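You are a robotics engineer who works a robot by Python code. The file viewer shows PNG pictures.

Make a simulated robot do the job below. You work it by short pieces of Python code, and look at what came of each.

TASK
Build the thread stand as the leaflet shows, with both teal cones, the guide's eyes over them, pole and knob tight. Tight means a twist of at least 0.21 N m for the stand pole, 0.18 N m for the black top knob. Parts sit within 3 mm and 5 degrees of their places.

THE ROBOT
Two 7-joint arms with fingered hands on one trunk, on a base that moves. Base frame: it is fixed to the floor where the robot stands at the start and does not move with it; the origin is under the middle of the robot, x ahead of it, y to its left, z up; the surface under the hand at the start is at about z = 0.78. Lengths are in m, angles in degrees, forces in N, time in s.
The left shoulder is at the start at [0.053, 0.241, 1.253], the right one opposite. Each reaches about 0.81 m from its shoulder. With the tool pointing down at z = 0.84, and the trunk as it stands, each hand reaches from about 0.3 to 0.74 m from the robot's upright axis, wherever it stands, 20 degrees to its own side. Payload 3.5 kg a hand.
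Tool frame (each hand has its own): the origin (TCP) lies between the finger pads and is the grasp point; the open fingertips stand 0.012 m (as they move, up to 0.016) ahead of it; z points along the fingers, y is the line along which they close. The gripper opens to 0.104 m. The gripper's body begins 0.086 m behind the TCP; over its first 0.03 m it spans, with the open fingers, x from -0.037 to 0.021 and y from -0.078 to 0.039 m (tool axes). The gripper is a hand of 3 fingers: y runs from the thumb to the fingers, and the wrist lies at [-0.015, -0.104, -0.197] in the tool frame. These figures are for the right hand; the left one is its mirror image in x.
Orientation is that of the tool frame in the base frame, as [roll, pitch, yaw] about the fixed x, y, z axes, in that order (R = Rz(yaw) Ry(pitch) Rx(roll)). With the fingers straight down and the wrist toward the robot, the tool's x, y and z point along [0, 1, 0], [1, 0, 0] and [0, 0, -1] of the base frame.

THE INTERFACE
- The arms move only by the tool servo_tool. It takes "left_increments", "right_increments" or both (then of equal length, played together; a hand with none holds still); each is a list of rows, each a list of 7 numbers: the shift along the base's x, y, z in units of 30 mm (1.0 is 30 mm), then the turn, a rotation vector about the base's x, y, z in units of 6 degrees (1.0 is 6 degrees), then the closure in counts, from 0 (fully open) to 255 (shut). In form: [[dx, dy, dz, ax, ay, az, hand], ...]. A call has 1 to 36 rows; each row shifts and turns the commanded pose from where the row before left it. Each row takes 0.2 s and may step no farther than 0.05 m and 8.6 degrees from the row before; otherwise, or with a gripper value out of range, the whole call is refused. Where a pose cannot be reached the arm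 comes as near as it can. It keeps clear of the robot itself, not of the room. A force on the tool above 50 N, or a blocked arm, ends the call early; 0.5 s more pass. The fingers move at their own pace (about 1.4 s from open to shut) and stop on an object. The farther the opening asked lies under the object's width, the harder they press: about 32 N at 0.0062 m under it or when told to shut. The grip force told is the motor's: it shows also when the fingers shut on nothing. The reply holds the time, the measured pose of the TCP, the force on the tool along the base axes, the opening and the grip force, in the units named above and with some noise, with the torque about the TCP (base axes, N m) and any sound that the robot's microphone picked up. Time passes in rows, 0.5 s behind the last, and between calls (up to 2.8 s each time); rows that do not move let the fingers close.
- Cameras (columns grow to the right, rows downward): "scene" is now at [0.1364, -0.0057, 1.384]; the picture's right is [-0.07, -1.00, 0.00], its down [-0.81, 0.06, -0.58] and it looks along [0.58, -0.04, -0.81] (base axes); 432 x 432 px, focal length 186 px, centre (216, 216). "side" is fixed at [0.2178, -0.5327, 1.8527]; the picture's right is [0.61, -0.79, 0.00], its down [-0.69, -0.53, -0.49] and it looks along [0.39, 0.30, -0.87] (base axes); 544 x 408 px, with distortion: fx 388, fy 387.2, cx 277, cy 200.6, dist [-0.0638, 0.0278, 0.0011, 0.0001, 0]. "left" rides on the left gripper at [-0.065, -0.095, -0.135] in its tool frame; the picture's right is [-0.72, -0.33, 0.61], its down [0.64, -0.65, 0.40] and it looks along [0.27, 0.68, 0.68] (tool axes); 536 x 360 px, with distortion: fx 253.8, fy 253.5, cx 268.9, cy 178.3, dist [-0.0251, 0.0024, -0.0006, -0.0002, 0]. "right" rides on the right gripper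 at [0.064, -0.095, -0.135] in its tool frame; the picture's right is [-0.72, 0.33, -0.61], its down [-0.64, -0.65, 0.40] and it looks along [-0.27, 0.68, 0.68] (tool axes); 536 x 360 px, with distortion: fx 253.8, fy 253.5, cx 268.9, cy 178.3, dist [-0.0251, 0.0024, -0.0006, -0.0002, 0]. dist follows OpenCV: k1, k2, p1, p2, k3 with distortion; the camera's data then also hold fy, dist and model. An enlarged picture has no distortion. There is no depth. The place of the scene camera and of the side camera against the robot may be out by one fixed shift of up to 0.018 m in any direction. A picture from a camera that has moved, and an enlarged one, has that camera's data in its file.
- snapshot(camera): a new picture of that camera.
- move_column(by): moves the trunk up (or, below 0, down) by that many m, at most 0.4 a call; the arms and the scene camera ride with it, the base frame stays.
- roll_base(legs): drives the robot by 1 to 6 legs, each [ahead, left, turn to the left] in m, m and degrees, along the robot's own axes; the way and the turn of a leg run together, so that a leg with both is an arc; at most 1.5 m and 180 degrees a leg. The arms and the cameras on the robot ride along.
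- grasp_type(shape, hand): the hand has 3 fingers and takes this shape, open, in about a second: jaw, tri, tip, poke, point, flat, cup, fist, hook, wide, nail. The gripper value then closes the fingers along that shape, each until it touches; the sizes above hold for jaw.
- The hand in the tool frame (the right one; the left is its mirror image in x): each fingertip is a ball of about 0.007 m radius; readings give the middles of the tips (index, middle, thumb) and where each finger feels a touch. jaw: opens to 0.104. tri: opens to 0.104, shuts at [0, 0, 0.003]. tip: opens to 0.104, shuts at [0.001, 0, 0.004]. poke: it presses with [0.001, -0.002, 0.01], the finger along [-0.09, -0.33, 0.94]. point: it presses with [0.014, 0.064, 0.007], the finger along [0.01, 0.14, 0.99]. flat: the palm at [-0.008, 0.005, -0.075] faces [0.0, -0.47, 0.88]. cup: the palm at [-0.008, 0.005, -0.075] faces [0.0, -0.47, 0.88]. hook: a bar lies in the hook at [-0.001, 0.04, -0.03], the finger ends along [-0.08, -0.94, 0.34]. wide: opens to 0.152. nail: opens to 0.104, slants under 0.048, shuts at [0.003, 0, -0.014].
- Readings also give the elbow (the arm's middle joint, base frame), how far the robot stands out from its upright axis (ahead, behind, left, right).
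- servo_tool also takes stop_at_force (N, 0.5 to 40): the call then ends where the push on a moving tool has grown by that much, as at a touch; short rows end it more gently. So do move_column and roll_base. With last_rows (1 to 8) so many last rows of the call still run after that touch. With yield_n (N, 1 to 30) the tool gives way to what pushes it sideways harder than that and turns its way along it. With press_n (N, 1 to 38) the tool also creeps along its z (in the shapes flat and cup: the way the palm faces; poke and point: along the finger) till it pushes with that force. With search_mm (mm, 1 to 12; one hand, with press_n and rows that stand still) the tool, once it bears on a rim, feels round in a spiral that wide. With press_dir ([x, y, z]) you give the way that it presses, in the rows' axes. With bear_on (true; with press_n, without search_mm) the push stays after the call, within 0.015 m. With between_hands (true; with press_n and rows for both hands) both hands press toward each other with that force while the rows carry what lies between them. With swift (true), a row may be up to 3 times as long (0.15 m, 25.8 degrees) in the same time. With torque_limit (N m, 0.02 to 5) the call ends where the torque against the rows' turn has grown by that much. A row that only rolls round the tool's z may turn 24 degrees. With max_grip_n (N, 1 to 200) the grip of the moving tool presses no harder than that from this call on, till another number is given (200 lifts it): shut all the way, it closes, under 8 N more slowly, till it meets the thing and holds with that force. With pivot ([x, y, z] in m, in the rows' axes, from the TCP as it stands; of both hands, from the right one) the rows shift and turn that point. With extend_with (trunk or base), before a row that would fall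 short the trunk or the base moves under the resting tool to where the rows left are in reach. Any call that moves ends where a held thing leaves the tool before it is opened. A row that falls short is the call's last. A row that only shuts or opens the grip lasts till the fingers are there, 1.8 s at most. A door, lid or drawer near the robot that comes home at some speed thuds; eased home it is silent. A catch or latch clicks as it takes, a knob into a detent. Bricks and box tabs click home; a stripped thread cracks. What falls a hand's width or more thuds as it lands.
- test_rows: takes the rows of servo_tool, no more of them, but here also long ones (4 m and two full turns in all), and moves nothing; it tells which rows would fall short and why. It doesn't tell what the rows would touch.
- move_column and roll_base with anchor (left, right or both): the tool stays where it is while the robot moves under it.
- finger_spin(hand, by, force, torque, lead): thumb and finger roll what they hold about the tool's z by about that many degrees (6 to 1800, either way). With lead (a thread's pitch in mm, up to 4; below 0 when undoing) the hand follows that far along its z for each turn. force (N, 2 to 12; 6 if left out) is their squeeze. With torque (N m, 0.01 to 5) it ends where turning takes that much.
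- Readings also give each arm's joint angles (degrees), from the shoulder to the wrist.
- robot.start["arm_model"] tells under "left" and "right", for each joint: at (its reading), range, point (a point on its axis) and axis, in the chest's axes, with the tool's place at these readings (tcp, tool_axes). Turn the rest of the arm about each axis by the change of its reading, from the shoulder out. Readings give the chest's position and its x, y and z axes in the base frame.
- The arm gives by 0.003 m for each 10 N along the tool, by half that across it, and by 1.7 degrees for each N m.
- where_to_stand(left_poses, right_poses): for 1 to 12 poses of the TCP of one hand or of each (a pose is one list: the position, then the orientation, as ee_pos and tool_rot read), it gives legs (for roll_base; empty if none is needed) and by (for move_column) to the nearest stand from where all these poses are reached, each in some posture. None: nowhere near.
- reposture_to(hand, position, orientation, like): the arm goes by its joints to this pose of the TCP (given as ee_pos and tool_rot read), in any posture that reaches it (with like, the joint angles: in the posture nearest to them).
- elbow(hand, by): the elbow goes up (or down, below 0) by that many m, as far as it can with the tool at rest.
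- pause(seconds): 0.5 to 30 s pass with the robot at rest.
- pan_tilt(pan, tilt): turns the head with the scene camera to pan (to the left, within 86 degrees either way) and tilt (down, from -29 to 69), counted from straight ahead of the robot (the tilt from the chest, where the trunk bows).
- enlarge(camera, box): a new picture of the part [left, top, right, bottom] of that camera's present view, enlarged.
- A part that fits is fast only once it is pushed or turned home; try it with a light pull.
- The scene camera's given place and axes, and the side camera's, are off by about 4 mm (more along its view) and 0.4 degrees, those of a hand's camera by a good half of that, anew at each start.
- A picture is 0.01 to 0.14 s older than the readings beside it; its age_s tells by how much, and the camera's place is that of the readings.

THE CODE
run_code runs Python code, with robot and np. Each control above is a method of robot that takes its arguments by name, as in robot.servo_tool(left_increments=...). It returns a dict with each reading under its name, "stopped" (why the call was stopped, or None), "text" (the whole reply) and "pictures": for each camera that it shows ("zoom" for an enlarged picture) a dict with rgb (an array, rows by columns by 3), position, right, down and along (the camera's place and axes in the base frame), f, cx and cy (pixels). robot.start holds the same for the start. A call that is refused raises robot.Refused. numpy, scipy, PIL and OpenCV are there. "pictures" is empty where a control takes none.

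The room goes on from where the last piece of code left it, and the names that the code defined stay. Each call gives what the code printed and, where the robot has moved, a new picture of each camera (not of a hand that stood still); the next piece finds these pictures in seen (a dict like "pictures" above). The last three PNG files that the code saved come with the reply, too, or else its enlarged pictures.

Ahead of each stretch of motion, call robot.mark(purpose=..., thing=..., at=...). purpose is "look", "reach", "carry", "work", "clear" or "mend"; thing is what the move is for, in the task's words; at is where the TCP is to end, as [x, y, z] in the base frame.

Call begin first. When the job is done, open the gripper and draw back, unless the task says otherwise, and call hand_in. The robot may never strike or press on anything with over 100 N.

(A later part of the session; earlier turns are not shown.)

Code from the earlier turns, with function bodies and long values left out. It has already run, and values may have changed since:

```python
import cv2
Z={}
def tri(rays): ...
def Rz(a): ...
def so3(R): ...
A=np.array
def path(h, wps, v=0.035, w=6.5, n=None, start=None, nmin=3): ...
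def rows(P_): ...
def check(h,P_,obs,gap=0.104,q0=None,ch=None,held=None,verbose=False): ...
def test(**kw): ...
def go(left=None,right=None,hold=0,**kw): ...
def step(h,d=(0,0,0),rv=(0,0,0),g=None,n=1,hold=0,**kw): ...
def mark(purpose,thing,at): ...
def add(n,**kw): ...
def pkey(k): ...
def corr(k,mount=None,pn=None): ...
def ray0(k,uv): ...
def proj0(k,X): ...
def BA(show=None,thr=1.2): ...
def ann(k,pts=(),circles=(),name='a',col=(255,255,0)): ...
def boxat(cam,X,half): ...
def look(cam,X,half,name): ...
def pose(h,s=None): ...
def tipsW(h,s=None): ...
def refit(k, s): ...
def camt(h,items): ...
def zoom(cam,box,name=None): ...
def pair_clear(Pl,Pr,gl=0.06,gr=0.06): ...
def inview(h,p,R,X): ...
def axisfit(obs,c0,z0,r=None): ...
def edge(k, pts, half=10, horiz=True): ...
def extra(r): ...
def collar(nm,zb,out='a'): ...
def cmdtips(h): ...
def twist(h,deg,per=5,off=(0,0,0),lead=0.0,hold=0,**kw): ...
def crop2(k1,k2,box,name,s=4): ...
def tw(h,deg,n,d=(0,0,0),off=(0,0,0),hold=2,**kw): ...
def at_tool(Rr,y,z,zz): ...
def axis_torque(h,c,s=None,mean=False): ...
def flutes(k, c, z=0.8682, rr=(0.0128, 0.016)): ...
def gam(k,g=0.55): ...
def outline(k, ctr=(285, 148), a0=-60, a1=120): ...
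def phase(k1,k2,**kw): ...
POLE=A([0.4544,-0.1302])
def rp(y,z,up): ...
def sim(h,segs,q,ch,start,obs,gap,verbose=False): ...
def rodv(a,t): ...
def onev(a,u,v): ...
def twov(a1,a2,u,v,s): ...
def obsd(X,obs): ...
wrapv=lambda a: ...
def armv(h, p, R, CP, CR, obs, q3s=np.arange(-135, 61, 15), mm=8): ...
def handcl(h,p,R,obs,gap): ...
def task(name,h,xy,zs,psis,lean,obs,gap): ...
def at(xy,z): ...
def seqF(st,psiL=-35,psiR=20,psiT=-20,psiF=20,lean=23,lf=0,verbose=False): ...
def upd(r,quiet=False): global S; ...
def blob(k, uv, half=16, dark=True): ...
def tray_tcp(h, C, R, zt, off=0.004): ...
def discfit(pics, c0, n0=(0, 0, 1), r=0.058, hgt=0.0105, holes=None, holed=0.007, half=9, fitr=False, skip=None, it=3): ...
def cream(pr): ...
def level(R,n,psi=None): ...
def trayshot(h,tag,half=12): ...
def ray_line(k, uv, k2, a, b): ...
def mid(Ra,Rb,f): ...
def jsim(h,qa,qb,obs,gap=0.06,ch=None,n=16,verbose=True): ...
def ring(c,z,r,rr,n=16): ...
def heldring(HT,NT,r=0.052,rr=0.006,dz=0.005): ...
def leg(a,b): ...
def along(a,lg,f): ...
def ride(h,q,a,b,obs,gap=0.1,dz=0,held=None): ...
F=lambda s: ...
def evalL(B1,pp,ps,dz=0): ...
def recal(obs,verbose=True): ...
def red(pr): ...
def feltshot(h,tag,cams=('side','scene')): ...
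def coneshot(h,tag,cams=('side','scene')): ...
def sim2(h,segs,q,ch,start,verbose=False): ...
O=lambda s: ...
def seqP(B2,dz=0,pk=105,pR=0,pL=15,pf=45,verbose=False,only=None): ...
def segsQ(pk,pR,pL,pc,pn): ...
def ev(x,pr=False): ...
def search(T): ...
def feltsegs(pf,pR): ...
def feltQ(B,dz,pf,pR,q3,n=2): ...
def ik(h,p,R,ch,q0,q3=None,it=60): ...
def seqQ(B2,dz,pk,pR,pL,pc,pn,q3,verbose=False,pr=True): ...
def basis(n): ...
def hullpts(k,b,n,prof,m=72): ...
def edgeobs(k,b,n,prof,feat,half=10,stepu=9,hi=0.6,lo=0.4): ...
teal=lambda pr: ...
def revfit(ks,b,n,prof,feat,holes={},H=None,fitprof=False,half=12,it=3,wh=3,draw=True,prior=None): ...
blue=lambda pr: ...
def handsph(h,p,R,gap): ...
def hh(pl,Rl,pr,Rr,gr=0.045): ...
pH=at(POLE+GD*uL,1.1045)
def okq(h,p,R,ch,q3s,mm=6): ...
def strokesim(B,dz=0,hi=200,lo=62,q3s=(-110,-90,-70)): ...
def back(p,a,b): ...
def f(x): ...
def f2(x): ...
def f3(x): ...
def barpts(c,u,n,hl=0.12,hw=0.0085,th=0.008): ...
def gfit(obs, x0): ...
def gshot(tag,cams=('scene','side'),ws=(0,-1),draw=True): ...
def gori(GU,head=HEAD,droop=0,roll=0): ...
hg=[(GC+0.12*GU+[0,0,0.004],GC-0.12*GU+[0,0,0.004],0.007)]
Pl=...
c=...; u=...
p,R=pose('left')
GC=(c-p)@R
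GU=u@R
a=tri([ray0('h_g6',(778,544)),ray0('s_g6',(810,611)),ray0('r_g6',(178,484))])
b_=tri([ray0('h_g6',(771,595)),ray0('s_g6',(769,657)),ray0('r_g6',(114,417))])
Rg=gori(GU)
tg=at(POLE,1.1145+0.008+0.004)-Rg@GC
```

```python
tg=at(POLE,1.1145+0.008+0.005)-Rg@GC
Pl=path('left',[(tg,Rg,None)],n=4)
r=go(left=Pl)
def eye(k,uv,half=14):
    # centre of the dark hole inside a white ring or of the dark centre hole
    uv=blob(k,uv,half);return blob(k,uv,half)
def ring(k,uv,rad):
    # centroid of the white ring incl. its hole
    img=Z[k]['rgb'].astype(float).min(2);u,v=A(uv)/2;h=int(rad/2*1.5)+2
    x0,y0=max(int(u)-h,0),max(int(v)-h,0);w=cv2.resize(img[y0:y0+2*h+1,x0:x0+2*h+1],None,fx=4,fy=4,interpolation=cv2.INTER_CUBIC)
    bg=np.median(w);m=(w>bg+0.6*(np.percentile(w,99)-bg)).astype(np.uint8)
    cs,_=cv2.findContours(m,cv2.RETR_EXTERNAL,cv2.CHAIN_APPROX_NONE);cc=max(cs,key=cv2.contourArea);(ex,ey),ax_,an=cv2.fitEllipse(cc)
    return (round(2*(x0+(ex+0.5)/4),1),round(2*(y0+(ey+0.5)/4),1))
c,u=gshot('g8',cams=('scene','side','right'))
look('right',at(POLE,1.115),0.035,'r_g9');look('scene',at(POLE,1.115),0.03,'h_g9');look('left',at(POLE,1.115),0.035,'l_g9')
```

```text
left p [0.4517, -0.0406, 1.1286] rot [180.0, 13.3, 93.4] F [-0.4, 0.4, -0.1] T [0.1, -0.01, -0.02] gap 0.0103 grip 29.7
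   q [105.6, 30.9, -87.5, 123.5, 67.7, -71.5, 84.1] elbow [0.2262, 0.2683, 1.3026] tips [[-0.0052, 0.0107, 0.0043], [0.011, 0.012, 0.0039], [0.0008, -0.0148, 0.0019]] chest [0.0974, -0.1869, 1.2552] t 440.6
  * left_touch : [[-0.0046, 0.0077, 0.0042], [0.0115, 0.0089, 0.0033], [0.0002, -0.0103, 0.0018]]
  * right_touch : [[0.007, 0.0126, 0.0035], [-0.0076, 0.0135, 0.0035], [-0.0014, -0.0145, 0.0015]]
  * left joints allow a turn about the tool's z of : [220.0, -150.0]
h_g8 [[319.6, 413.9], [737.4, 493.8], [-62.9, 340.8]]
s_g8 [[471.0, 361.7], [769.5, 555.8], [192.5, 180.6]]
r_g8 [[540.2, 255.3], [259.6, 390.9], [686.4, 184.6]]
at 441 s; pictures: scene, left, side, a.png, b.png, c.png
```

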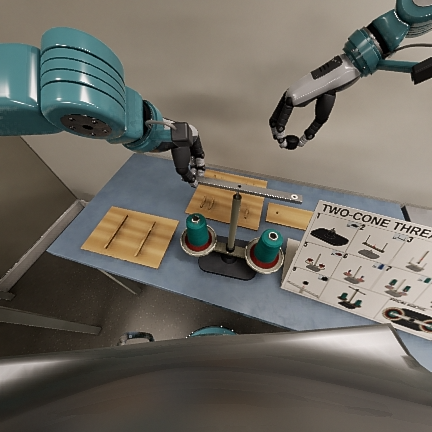

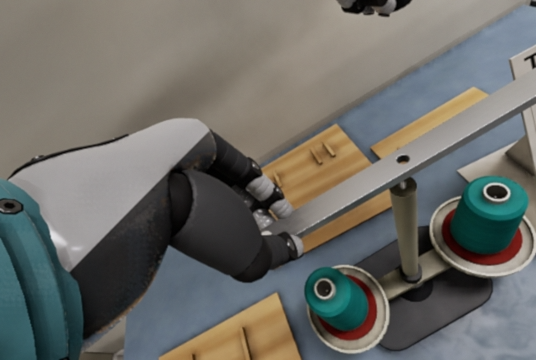

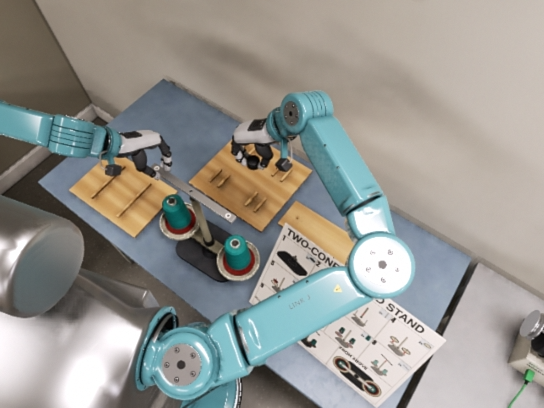

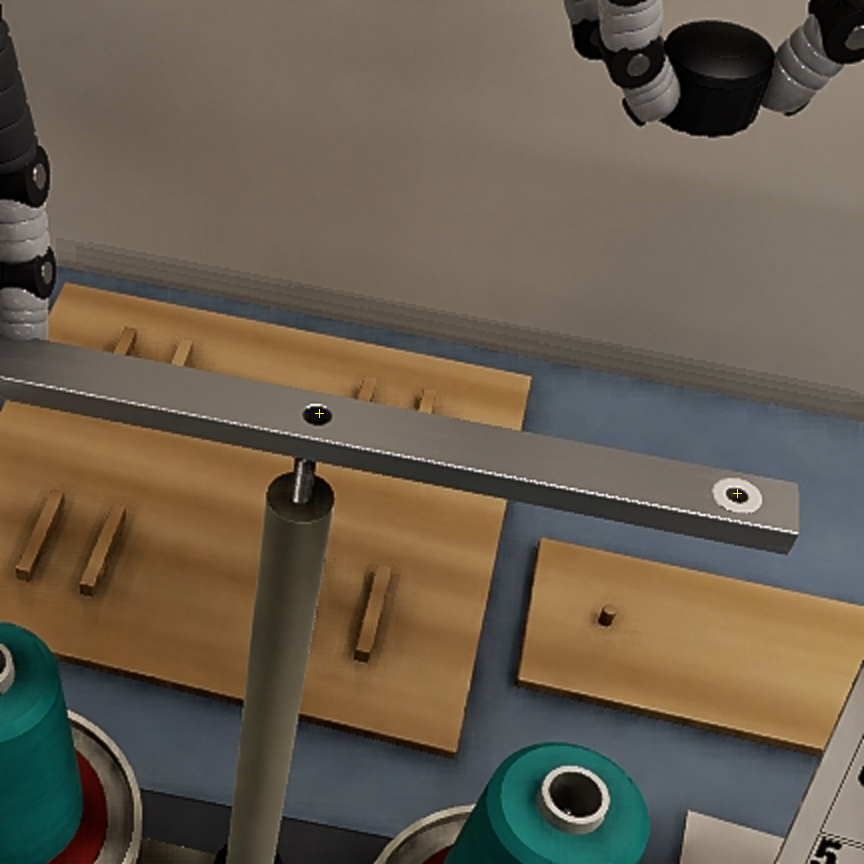

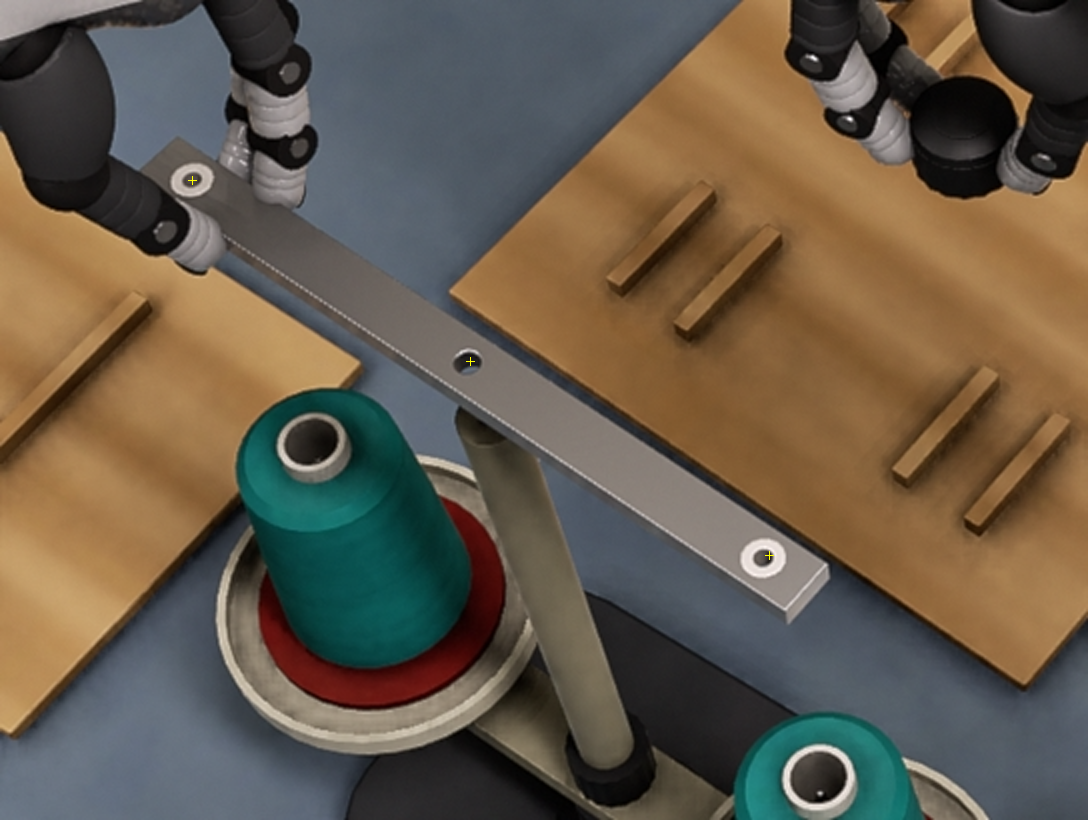

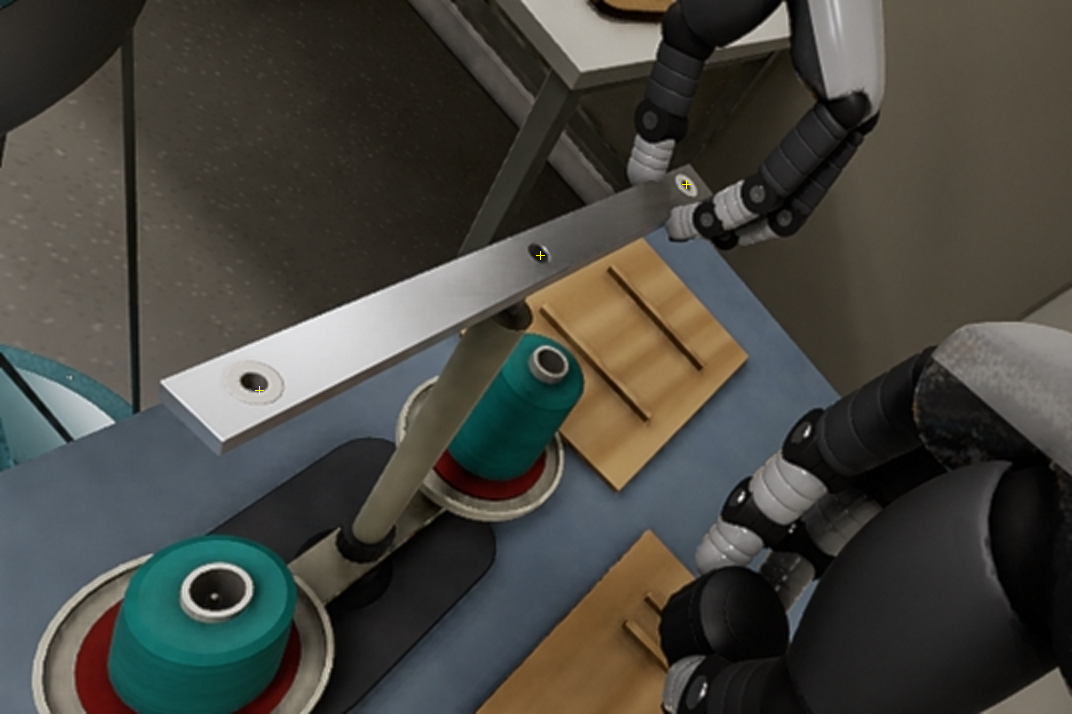

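```python
c,u=gfit([('h_g8',0,(317.5,414.5)),('h_g8',-1,(737,495)),('s_g8',0,(467.5,361.5)),('s_g8',-1,(763,557.5)),('s_g8',1,(192,180)),('r_g8',0,(539,253)),('r_g8',-1,(254,382)),('r_g8',1,(686,185))],c)
p,R=pose('left');GC=(c-p)@R;GU=u@R;print(c[:2]-POLE)
for k,nm in(('r_g9','a'),('h_g9','b'),('l_g9','c')): ann(k,[c,at(POLE,1.1145)],[(at(POLE,1.097),0.0095,(0,0,1)),(c,0.00375,(0,0,1))],name=nm)
```

```text
centre [ 0.4531 -0.1321  1.1306] heading 1.96 droop -0.47 res mm [ 0.1  0.1  0.2  0.2  0.1  0.3  0.2  0.2  0.1  0.1  0.2 -0.3  0.4 -0.1  0.2  0.1]
[-0.0013 -0.0019]
at 441 s; pictures: a.png, b.png, c.png
```

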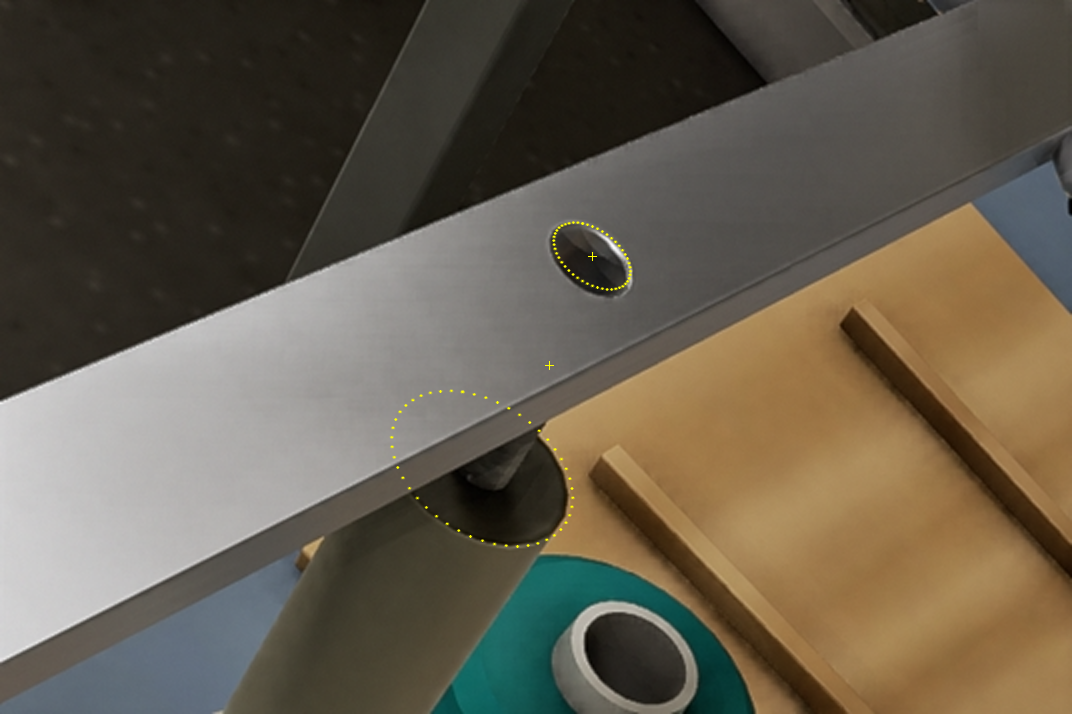

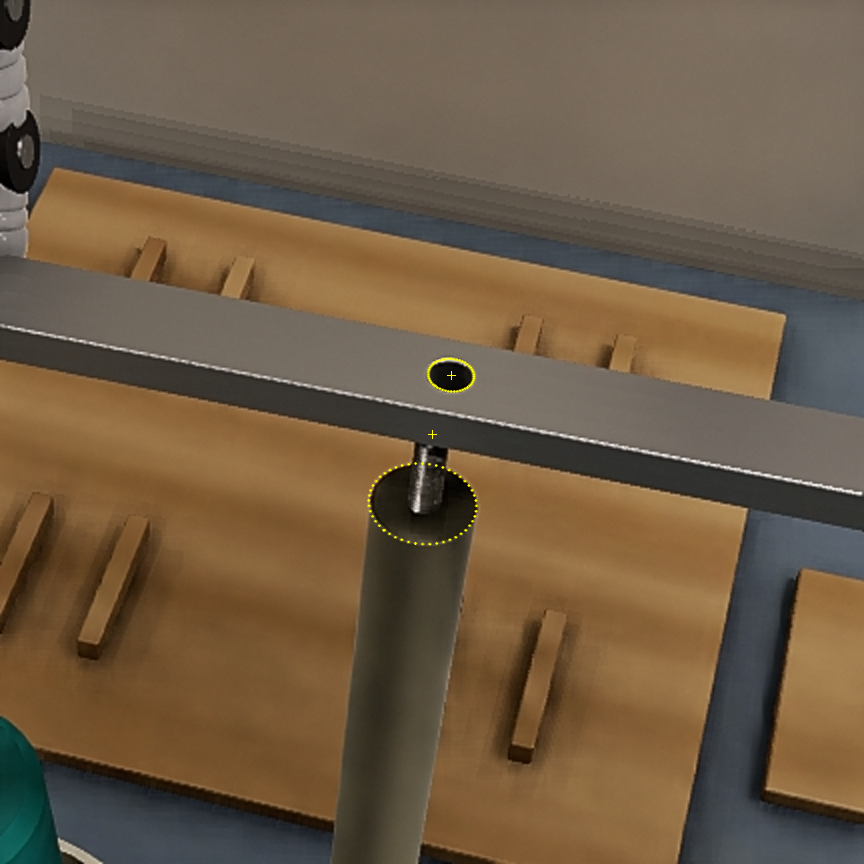

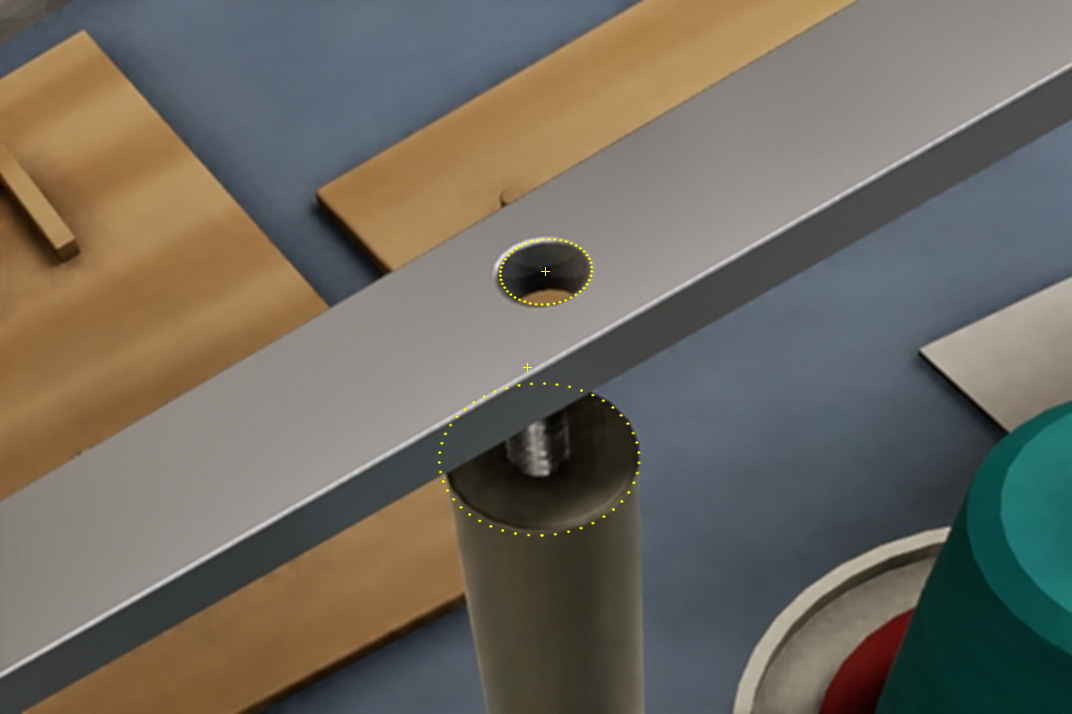

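```python
p,R=pose('left');Rg=Rz(1.0)@R
hole=p+R@GC;t0=at(POLE+[0.0001,-0.0001],hole[2]-0.004)-Rg@GC;t1=t0+[0,0,-0.008]
Pl=path('left',[(t0,Rg,None),(t1,Rg,None)],n=6)
r=go(left=Pl,stop_at_force=2.0)
c,u=gshot('g10',cams=('scene','side','right'),draw=False)
look('right',at(POLE,1.115),0.035,'r_g11');look('scene',at(POLE,1.115),0.03,'h_g11');look('left',at(POLE,1.115),0.035,'l_g11')
for k,nm in(('r_g11','a'),('h_g11','b'),('l_g11','c')): ann(k,[c,at(POLE,1.1145)],[(at(POLE,1.097),0.0095,(0,0,1)),(c,0.00375,(0,0,1))],name=nm)
print(c,c[:2]-POLE)
```

```text
left p [0.4503, -0.0382, 1.1178] rot [179.9, 13.6, 94.6] F [-0.5, 0.1, -0.2] T [0.04, 0.01, 0.03] gap 0.0098 grip 30.1
   q [104.1, 31.5, -88.4, 124.6, 65.1, -71.4, 86.0] elbow [0.227, 0.2671, 1.298] tips [[-0.0052, 0.0107, 0.0043], [0.0126, 0.0124, 0.0035], [-0.0001, -0.0147, 0.0018]] chest [0.0972, -0.1869, 1.2552] t 442.0
  * left_touch : [[-0.0055, 0.0077, 0.0036], [0.0116, 0.0069, 0.004], [-0.0005, -0.01, 0.0028]]
  * right_touch : [[0.0068, 0.0133, 0.0037], [-0.0077, 0.0137, 0.0037], [-0.0005, -0.0138, 0.0024]]
  * left joints allow a turn about the tool's z of : [220.0, -140.0]
[ 0.4537 -0.1293  1.1195] [-0.0007  0.0009]
at 442 s; pictures: scene, left, side, a.png, b.png, c.png
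```

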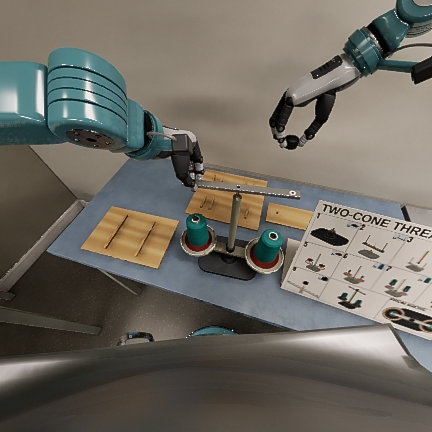

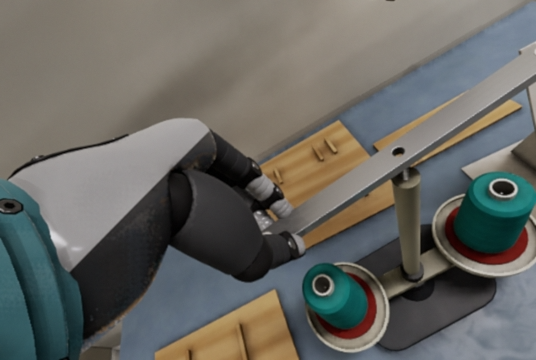

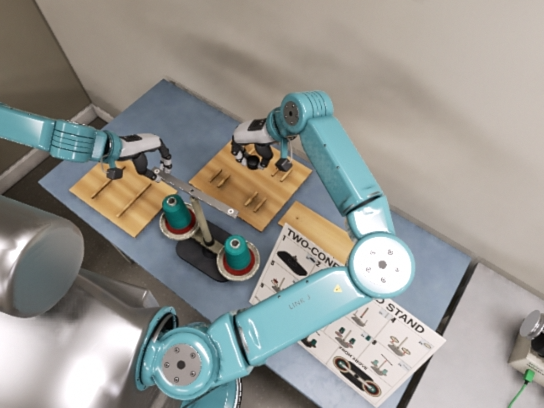

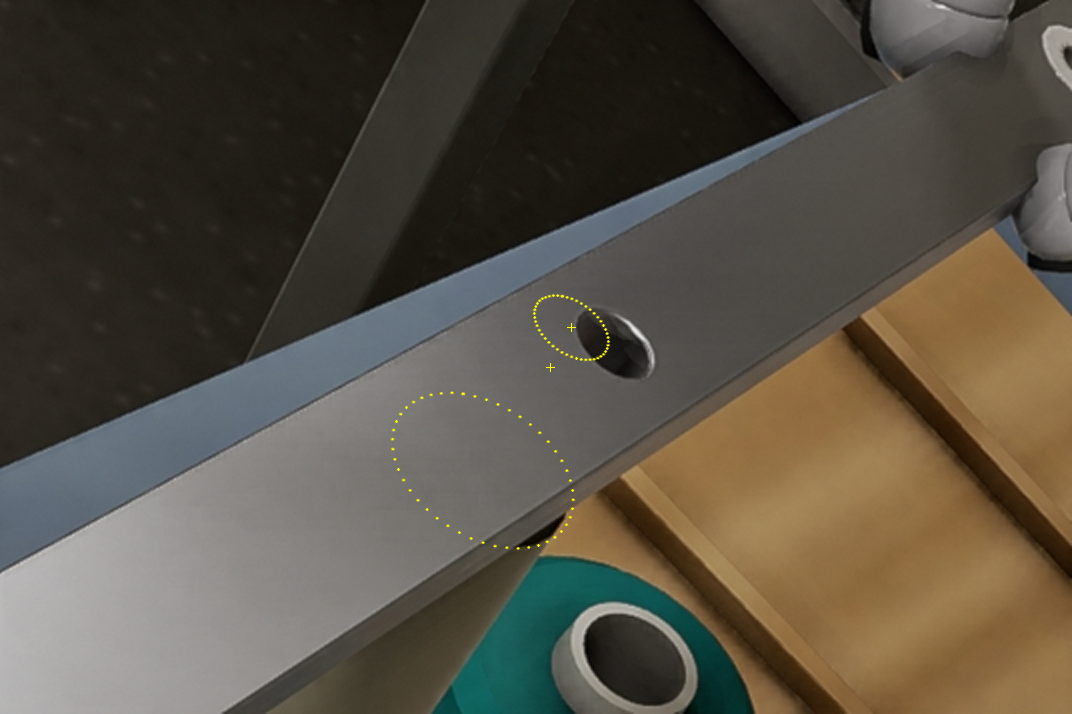

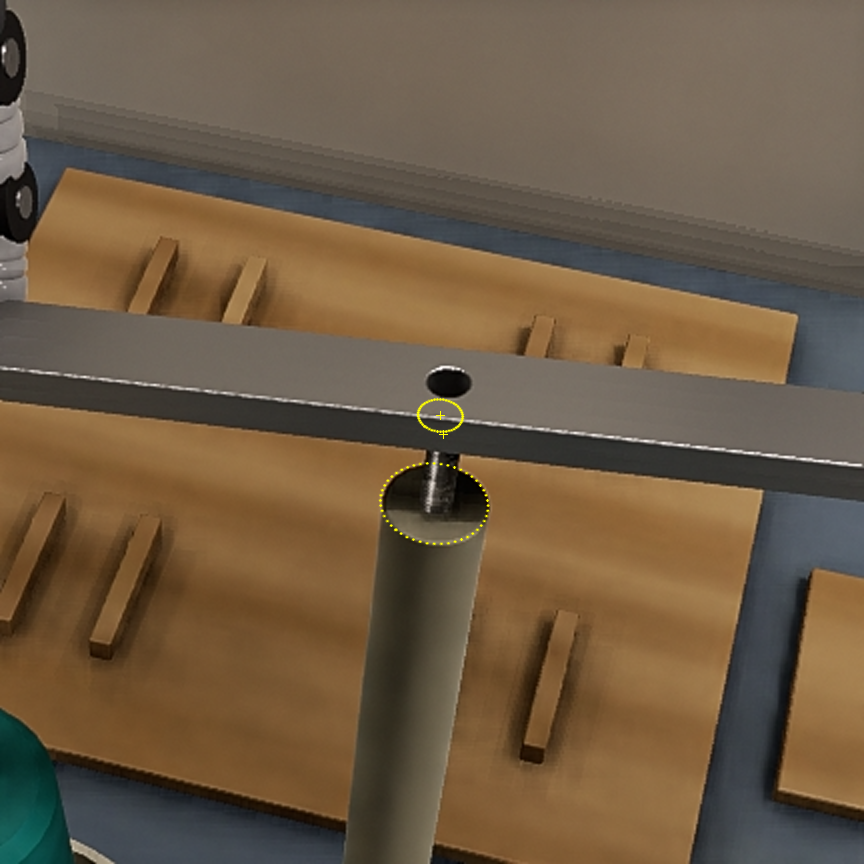

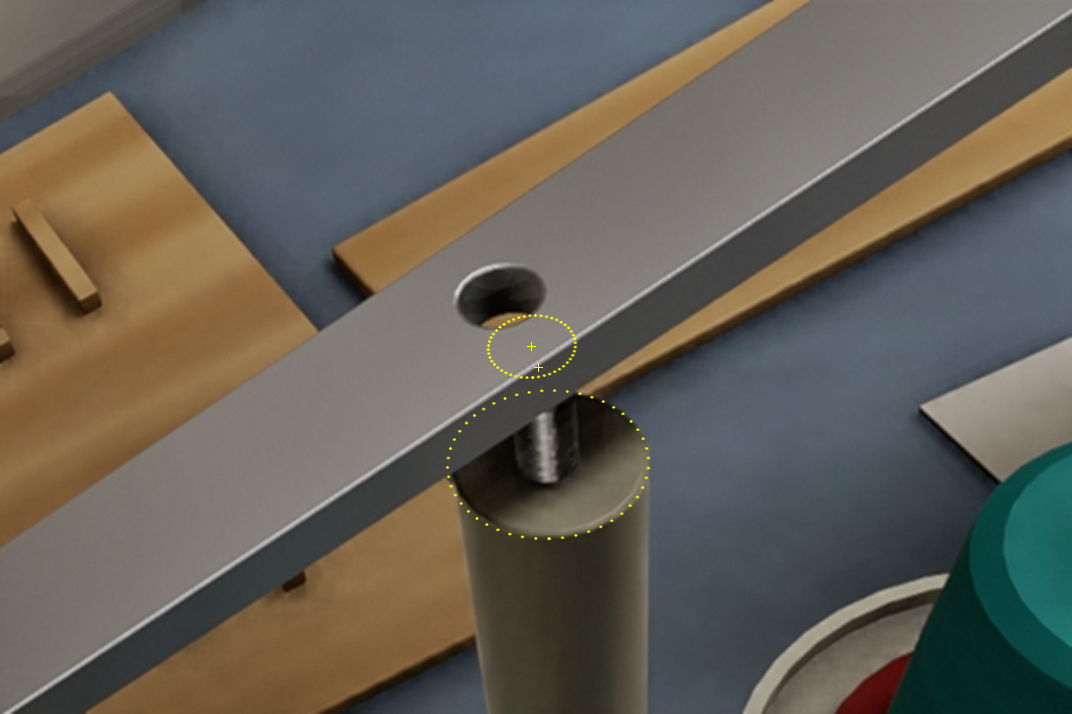

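```python
p,R=pose('left')
X=tri([ray0('r_g11',(616,343)),ray0('h_g11',(449,381.5)),ray0('l_g11',(500,296))]);print(X,X[:2]-POLE)
for k,nm in(('h_g10','a'),('s_g10','b'),('r_g10','c')): ann(k,[X],name=nm)
```

```text
[ 0.4583 -0.1293  1.1229] [0.0039 0.0009]
at 442 s; pictures: a.png, b.png, c.png
```

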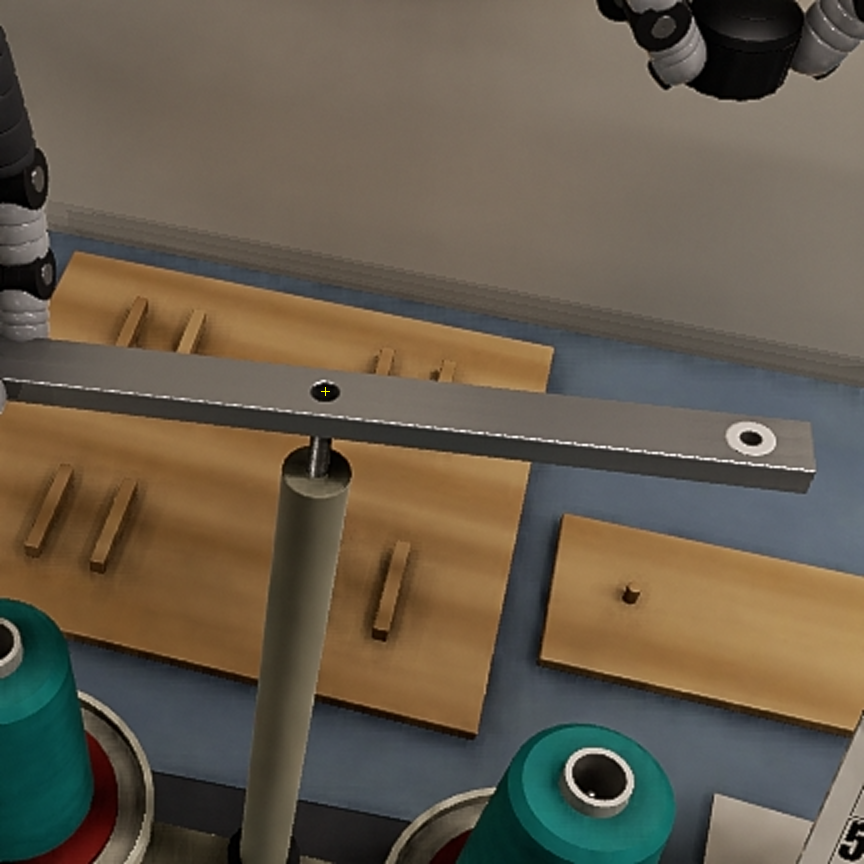

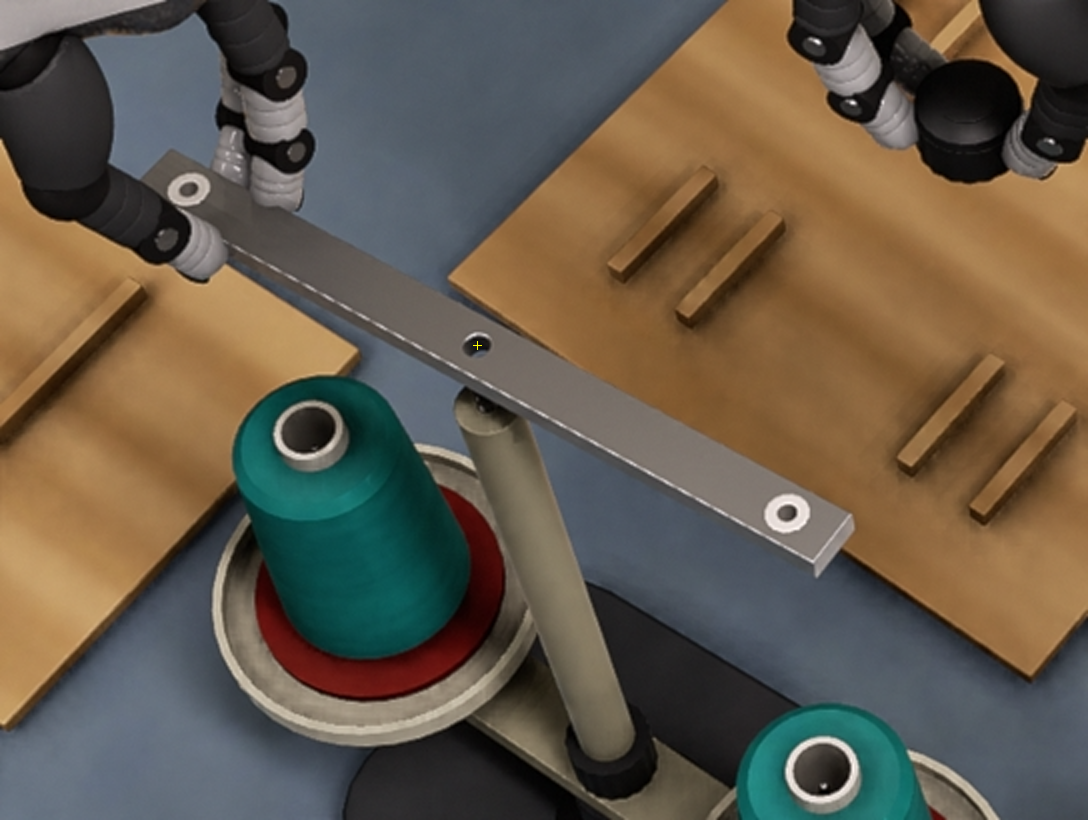

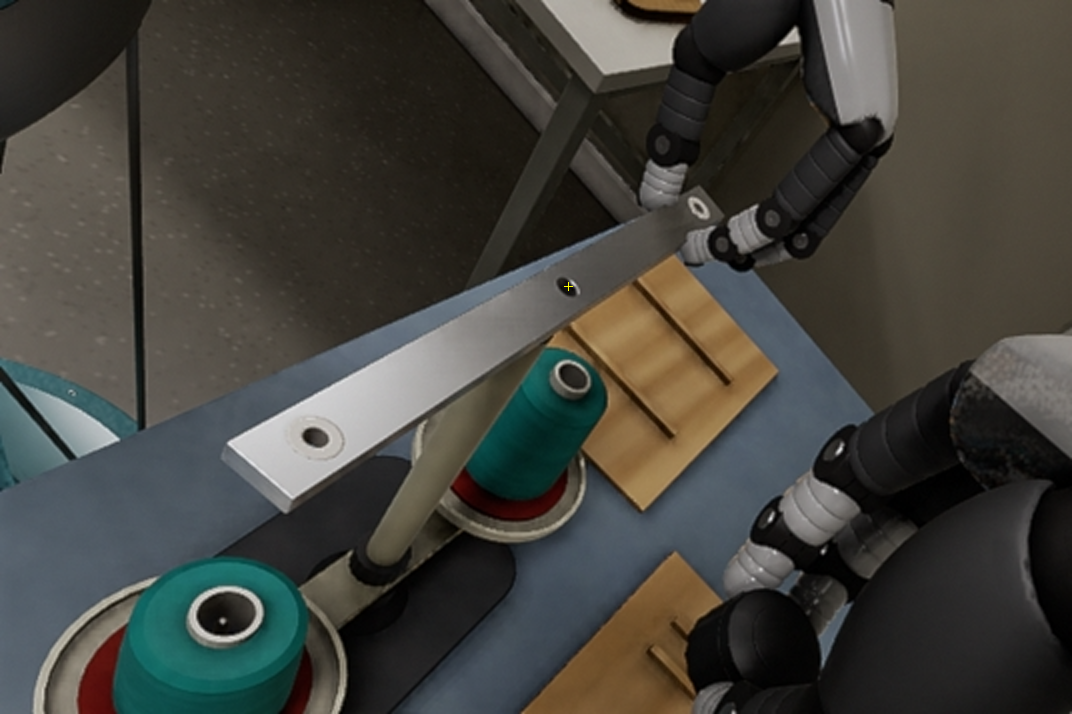

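```python
c,u=gfit([('h_g10',0,(324.5,391)),('h_g10',-1,(750.5,438)),('s_g10',0,(477.5,345)),('s_g10',-1,(786.5,513)),('s_g10',1,(188.5,189)),('r_g10',0,(568,287)),('r_g10',-1,(314.5,436.5)),('r_g10',1,(699,208))],X)
p,R=pose('left');GC=(c-p)@R;GU=u@R;print(GC,GU)
mark('mend','guide',pH)
r=step('left',d=(0,-0.0008,-0.0005),rv=(0,0,-2.9),n=6,stop_at_force=2.5)
c,u=gshot('g12',cams=('scene','side','right'),draw=False)
look('right',at(POLE,1.115),0.035,'r_g13');look('scene',at(POLE,1.115),0.03,'h_g13');look('left',at(POLE,1.115),0.035,'l_g13')
for k,nm in(('r_g13','a'),('h_g13','b'),('l_g13','c')): ann(k,[c,at(POLE,1.1145)],[(at(POLE,1.097),0.0095,(0,0,1)),(c,0.00375,(0,0,1))],name=nm)
print(c,c[:2]-POLE)
```

```text
centre [ 0.4582 -0.1294  1.1233] heading 5.68 droop -3.08 res mm [ 0.2  0.1  0.1  0.3 -0.1  0.2  0.2  0.3  0.3  0.1  0.1 -0.3  0.6 -0.1  0.2 -0. ]
[-0.0897  0.0006  0.0157] [ 0.9829 -0.0186 -0.1829]
left p [0.4494, -0.0391, 1.116] rot [180.0, 13.2, 92.0] F [-0.5, -0.3, -1.2] T [0.06, -0.01, 0.02] gap 0.0098 grip 29.5
   q [103.8, 31.7, -88.4, 124.0, 66.0, -70.0, 82.7] elbow [0.2229, 0.267, 1.2933] tips [[-0.0052, 0.0107, 0.0043], [0.0121, 0.0116, 0.0038], [-0.0001, -0.0147, 0.0018]] chest [0.0973, -0.187, 1.2552] t 443.5
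  * left_touch : [[-0.0048, 0.0076, 0.0044], [0.013, 0.007, 0.0044], [0.0011, -0.01, 0.003]]
  * right_touch : [[0.0066, 0.0131, 0.0028], [-0.0075, 0.0134, 0.0036], [-0.0009, -0.0147, 0.002]]
  * left joints allow a turn about the tool's z of : [220.0, -150.0]
[ 0.4538 -0.1308  1.1209] [-0.0006 -0.0006]
at 444 s; pictures: scene, side, a.png, b.png, c.png
```

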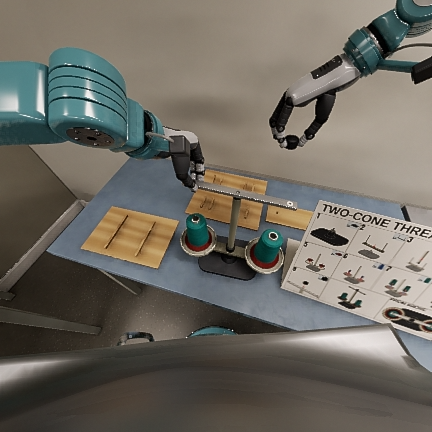

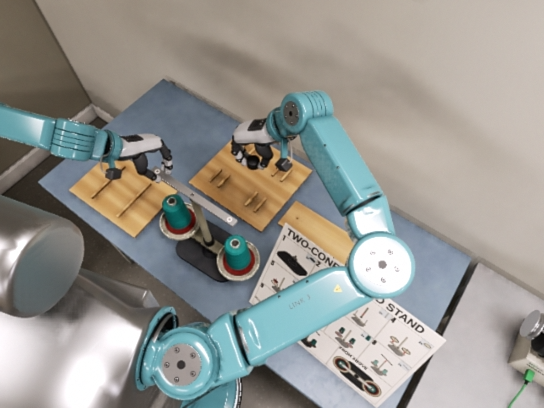

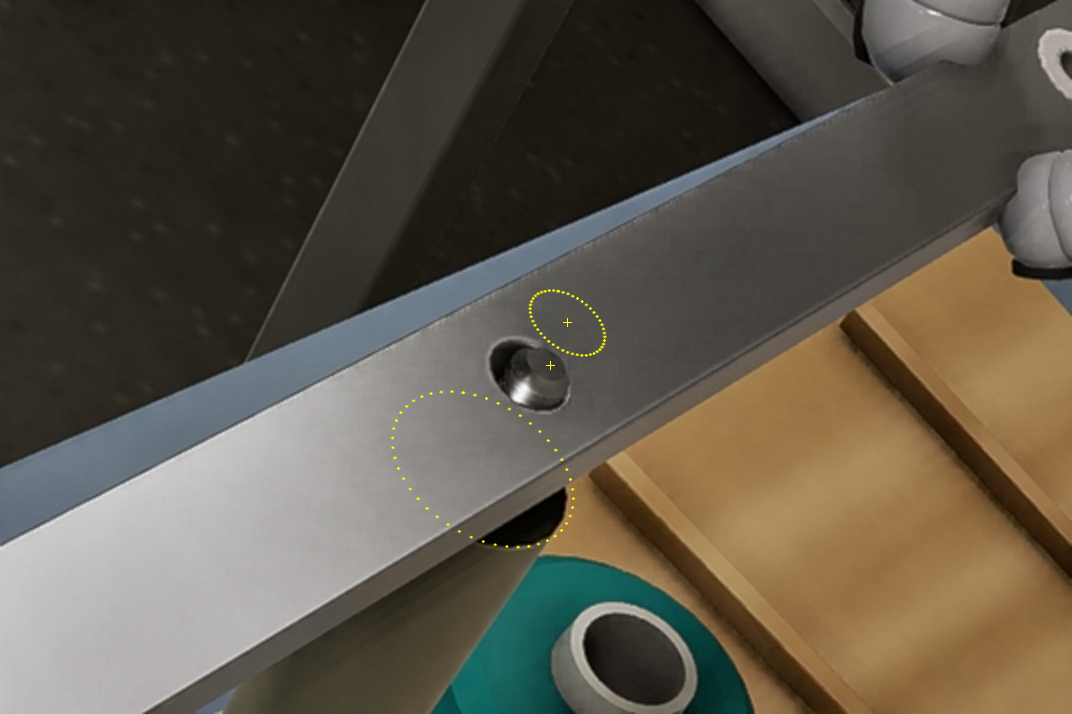

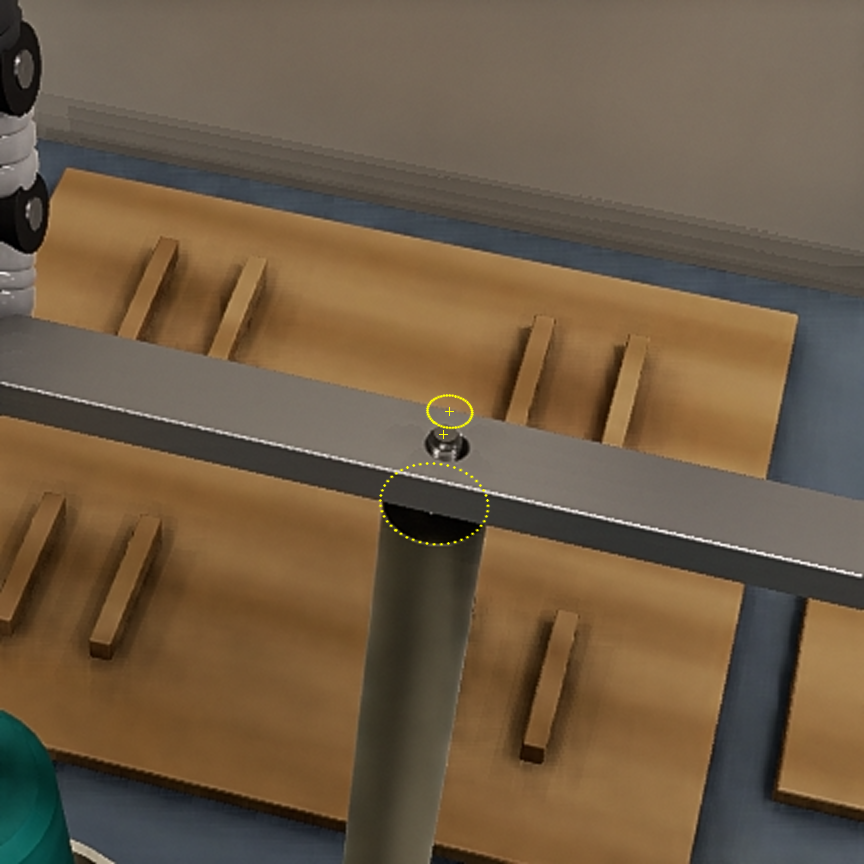

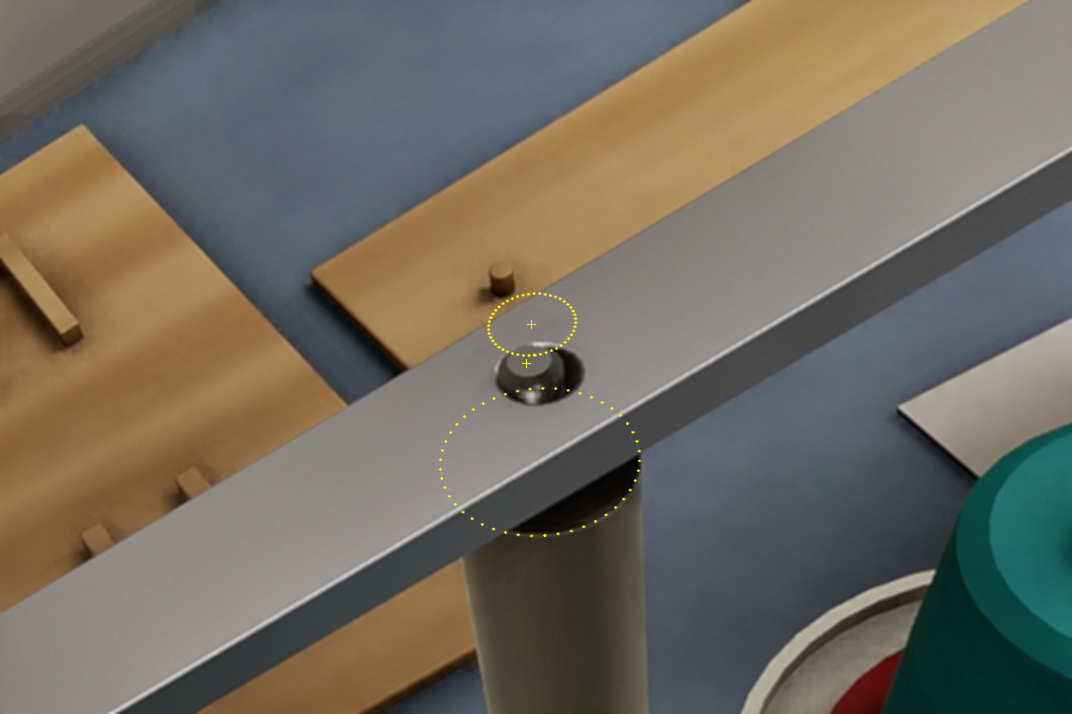

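```python
def gauto(tag,c,u,cams=('scene','side','right'),ws=((-1,),(-1,1),(-1,1)),centre=None,shoot=True):
    obs=[]
    for cam,w_ in zip(cams,ws):
        for w in w_:
            k={'scene':'h_','side':'s_','left':'l_','right':'r_'}[cam]+tag+'RCL'[w+1];X=c+w*0.1047*u
            if shoot: look(cam,X,0.02,k)
            uv=proj0(k,X);rad=0.0065*2*Z[k]['f']/np.linalg.norm(X-Z[k]['position'])
            obs.append((k,w,uv,rad))
    return obs
X=tri([ray0('r_g13',(529.5,375)),ray0('h_g13',(447,446)),ray0('l_g13',(540,374))]);print(X,X[:2]-POLE)
for k,nm in(('h_g12','a'),('s_g12','b'),('r_g12','c')): ann(k,[X],name=nm)
```

```text
[ 0.4537 -0.1312  1.1126] [-0.0007 -0.001 ]
at 444 s; pictures: a.png, b.png, c.png
```

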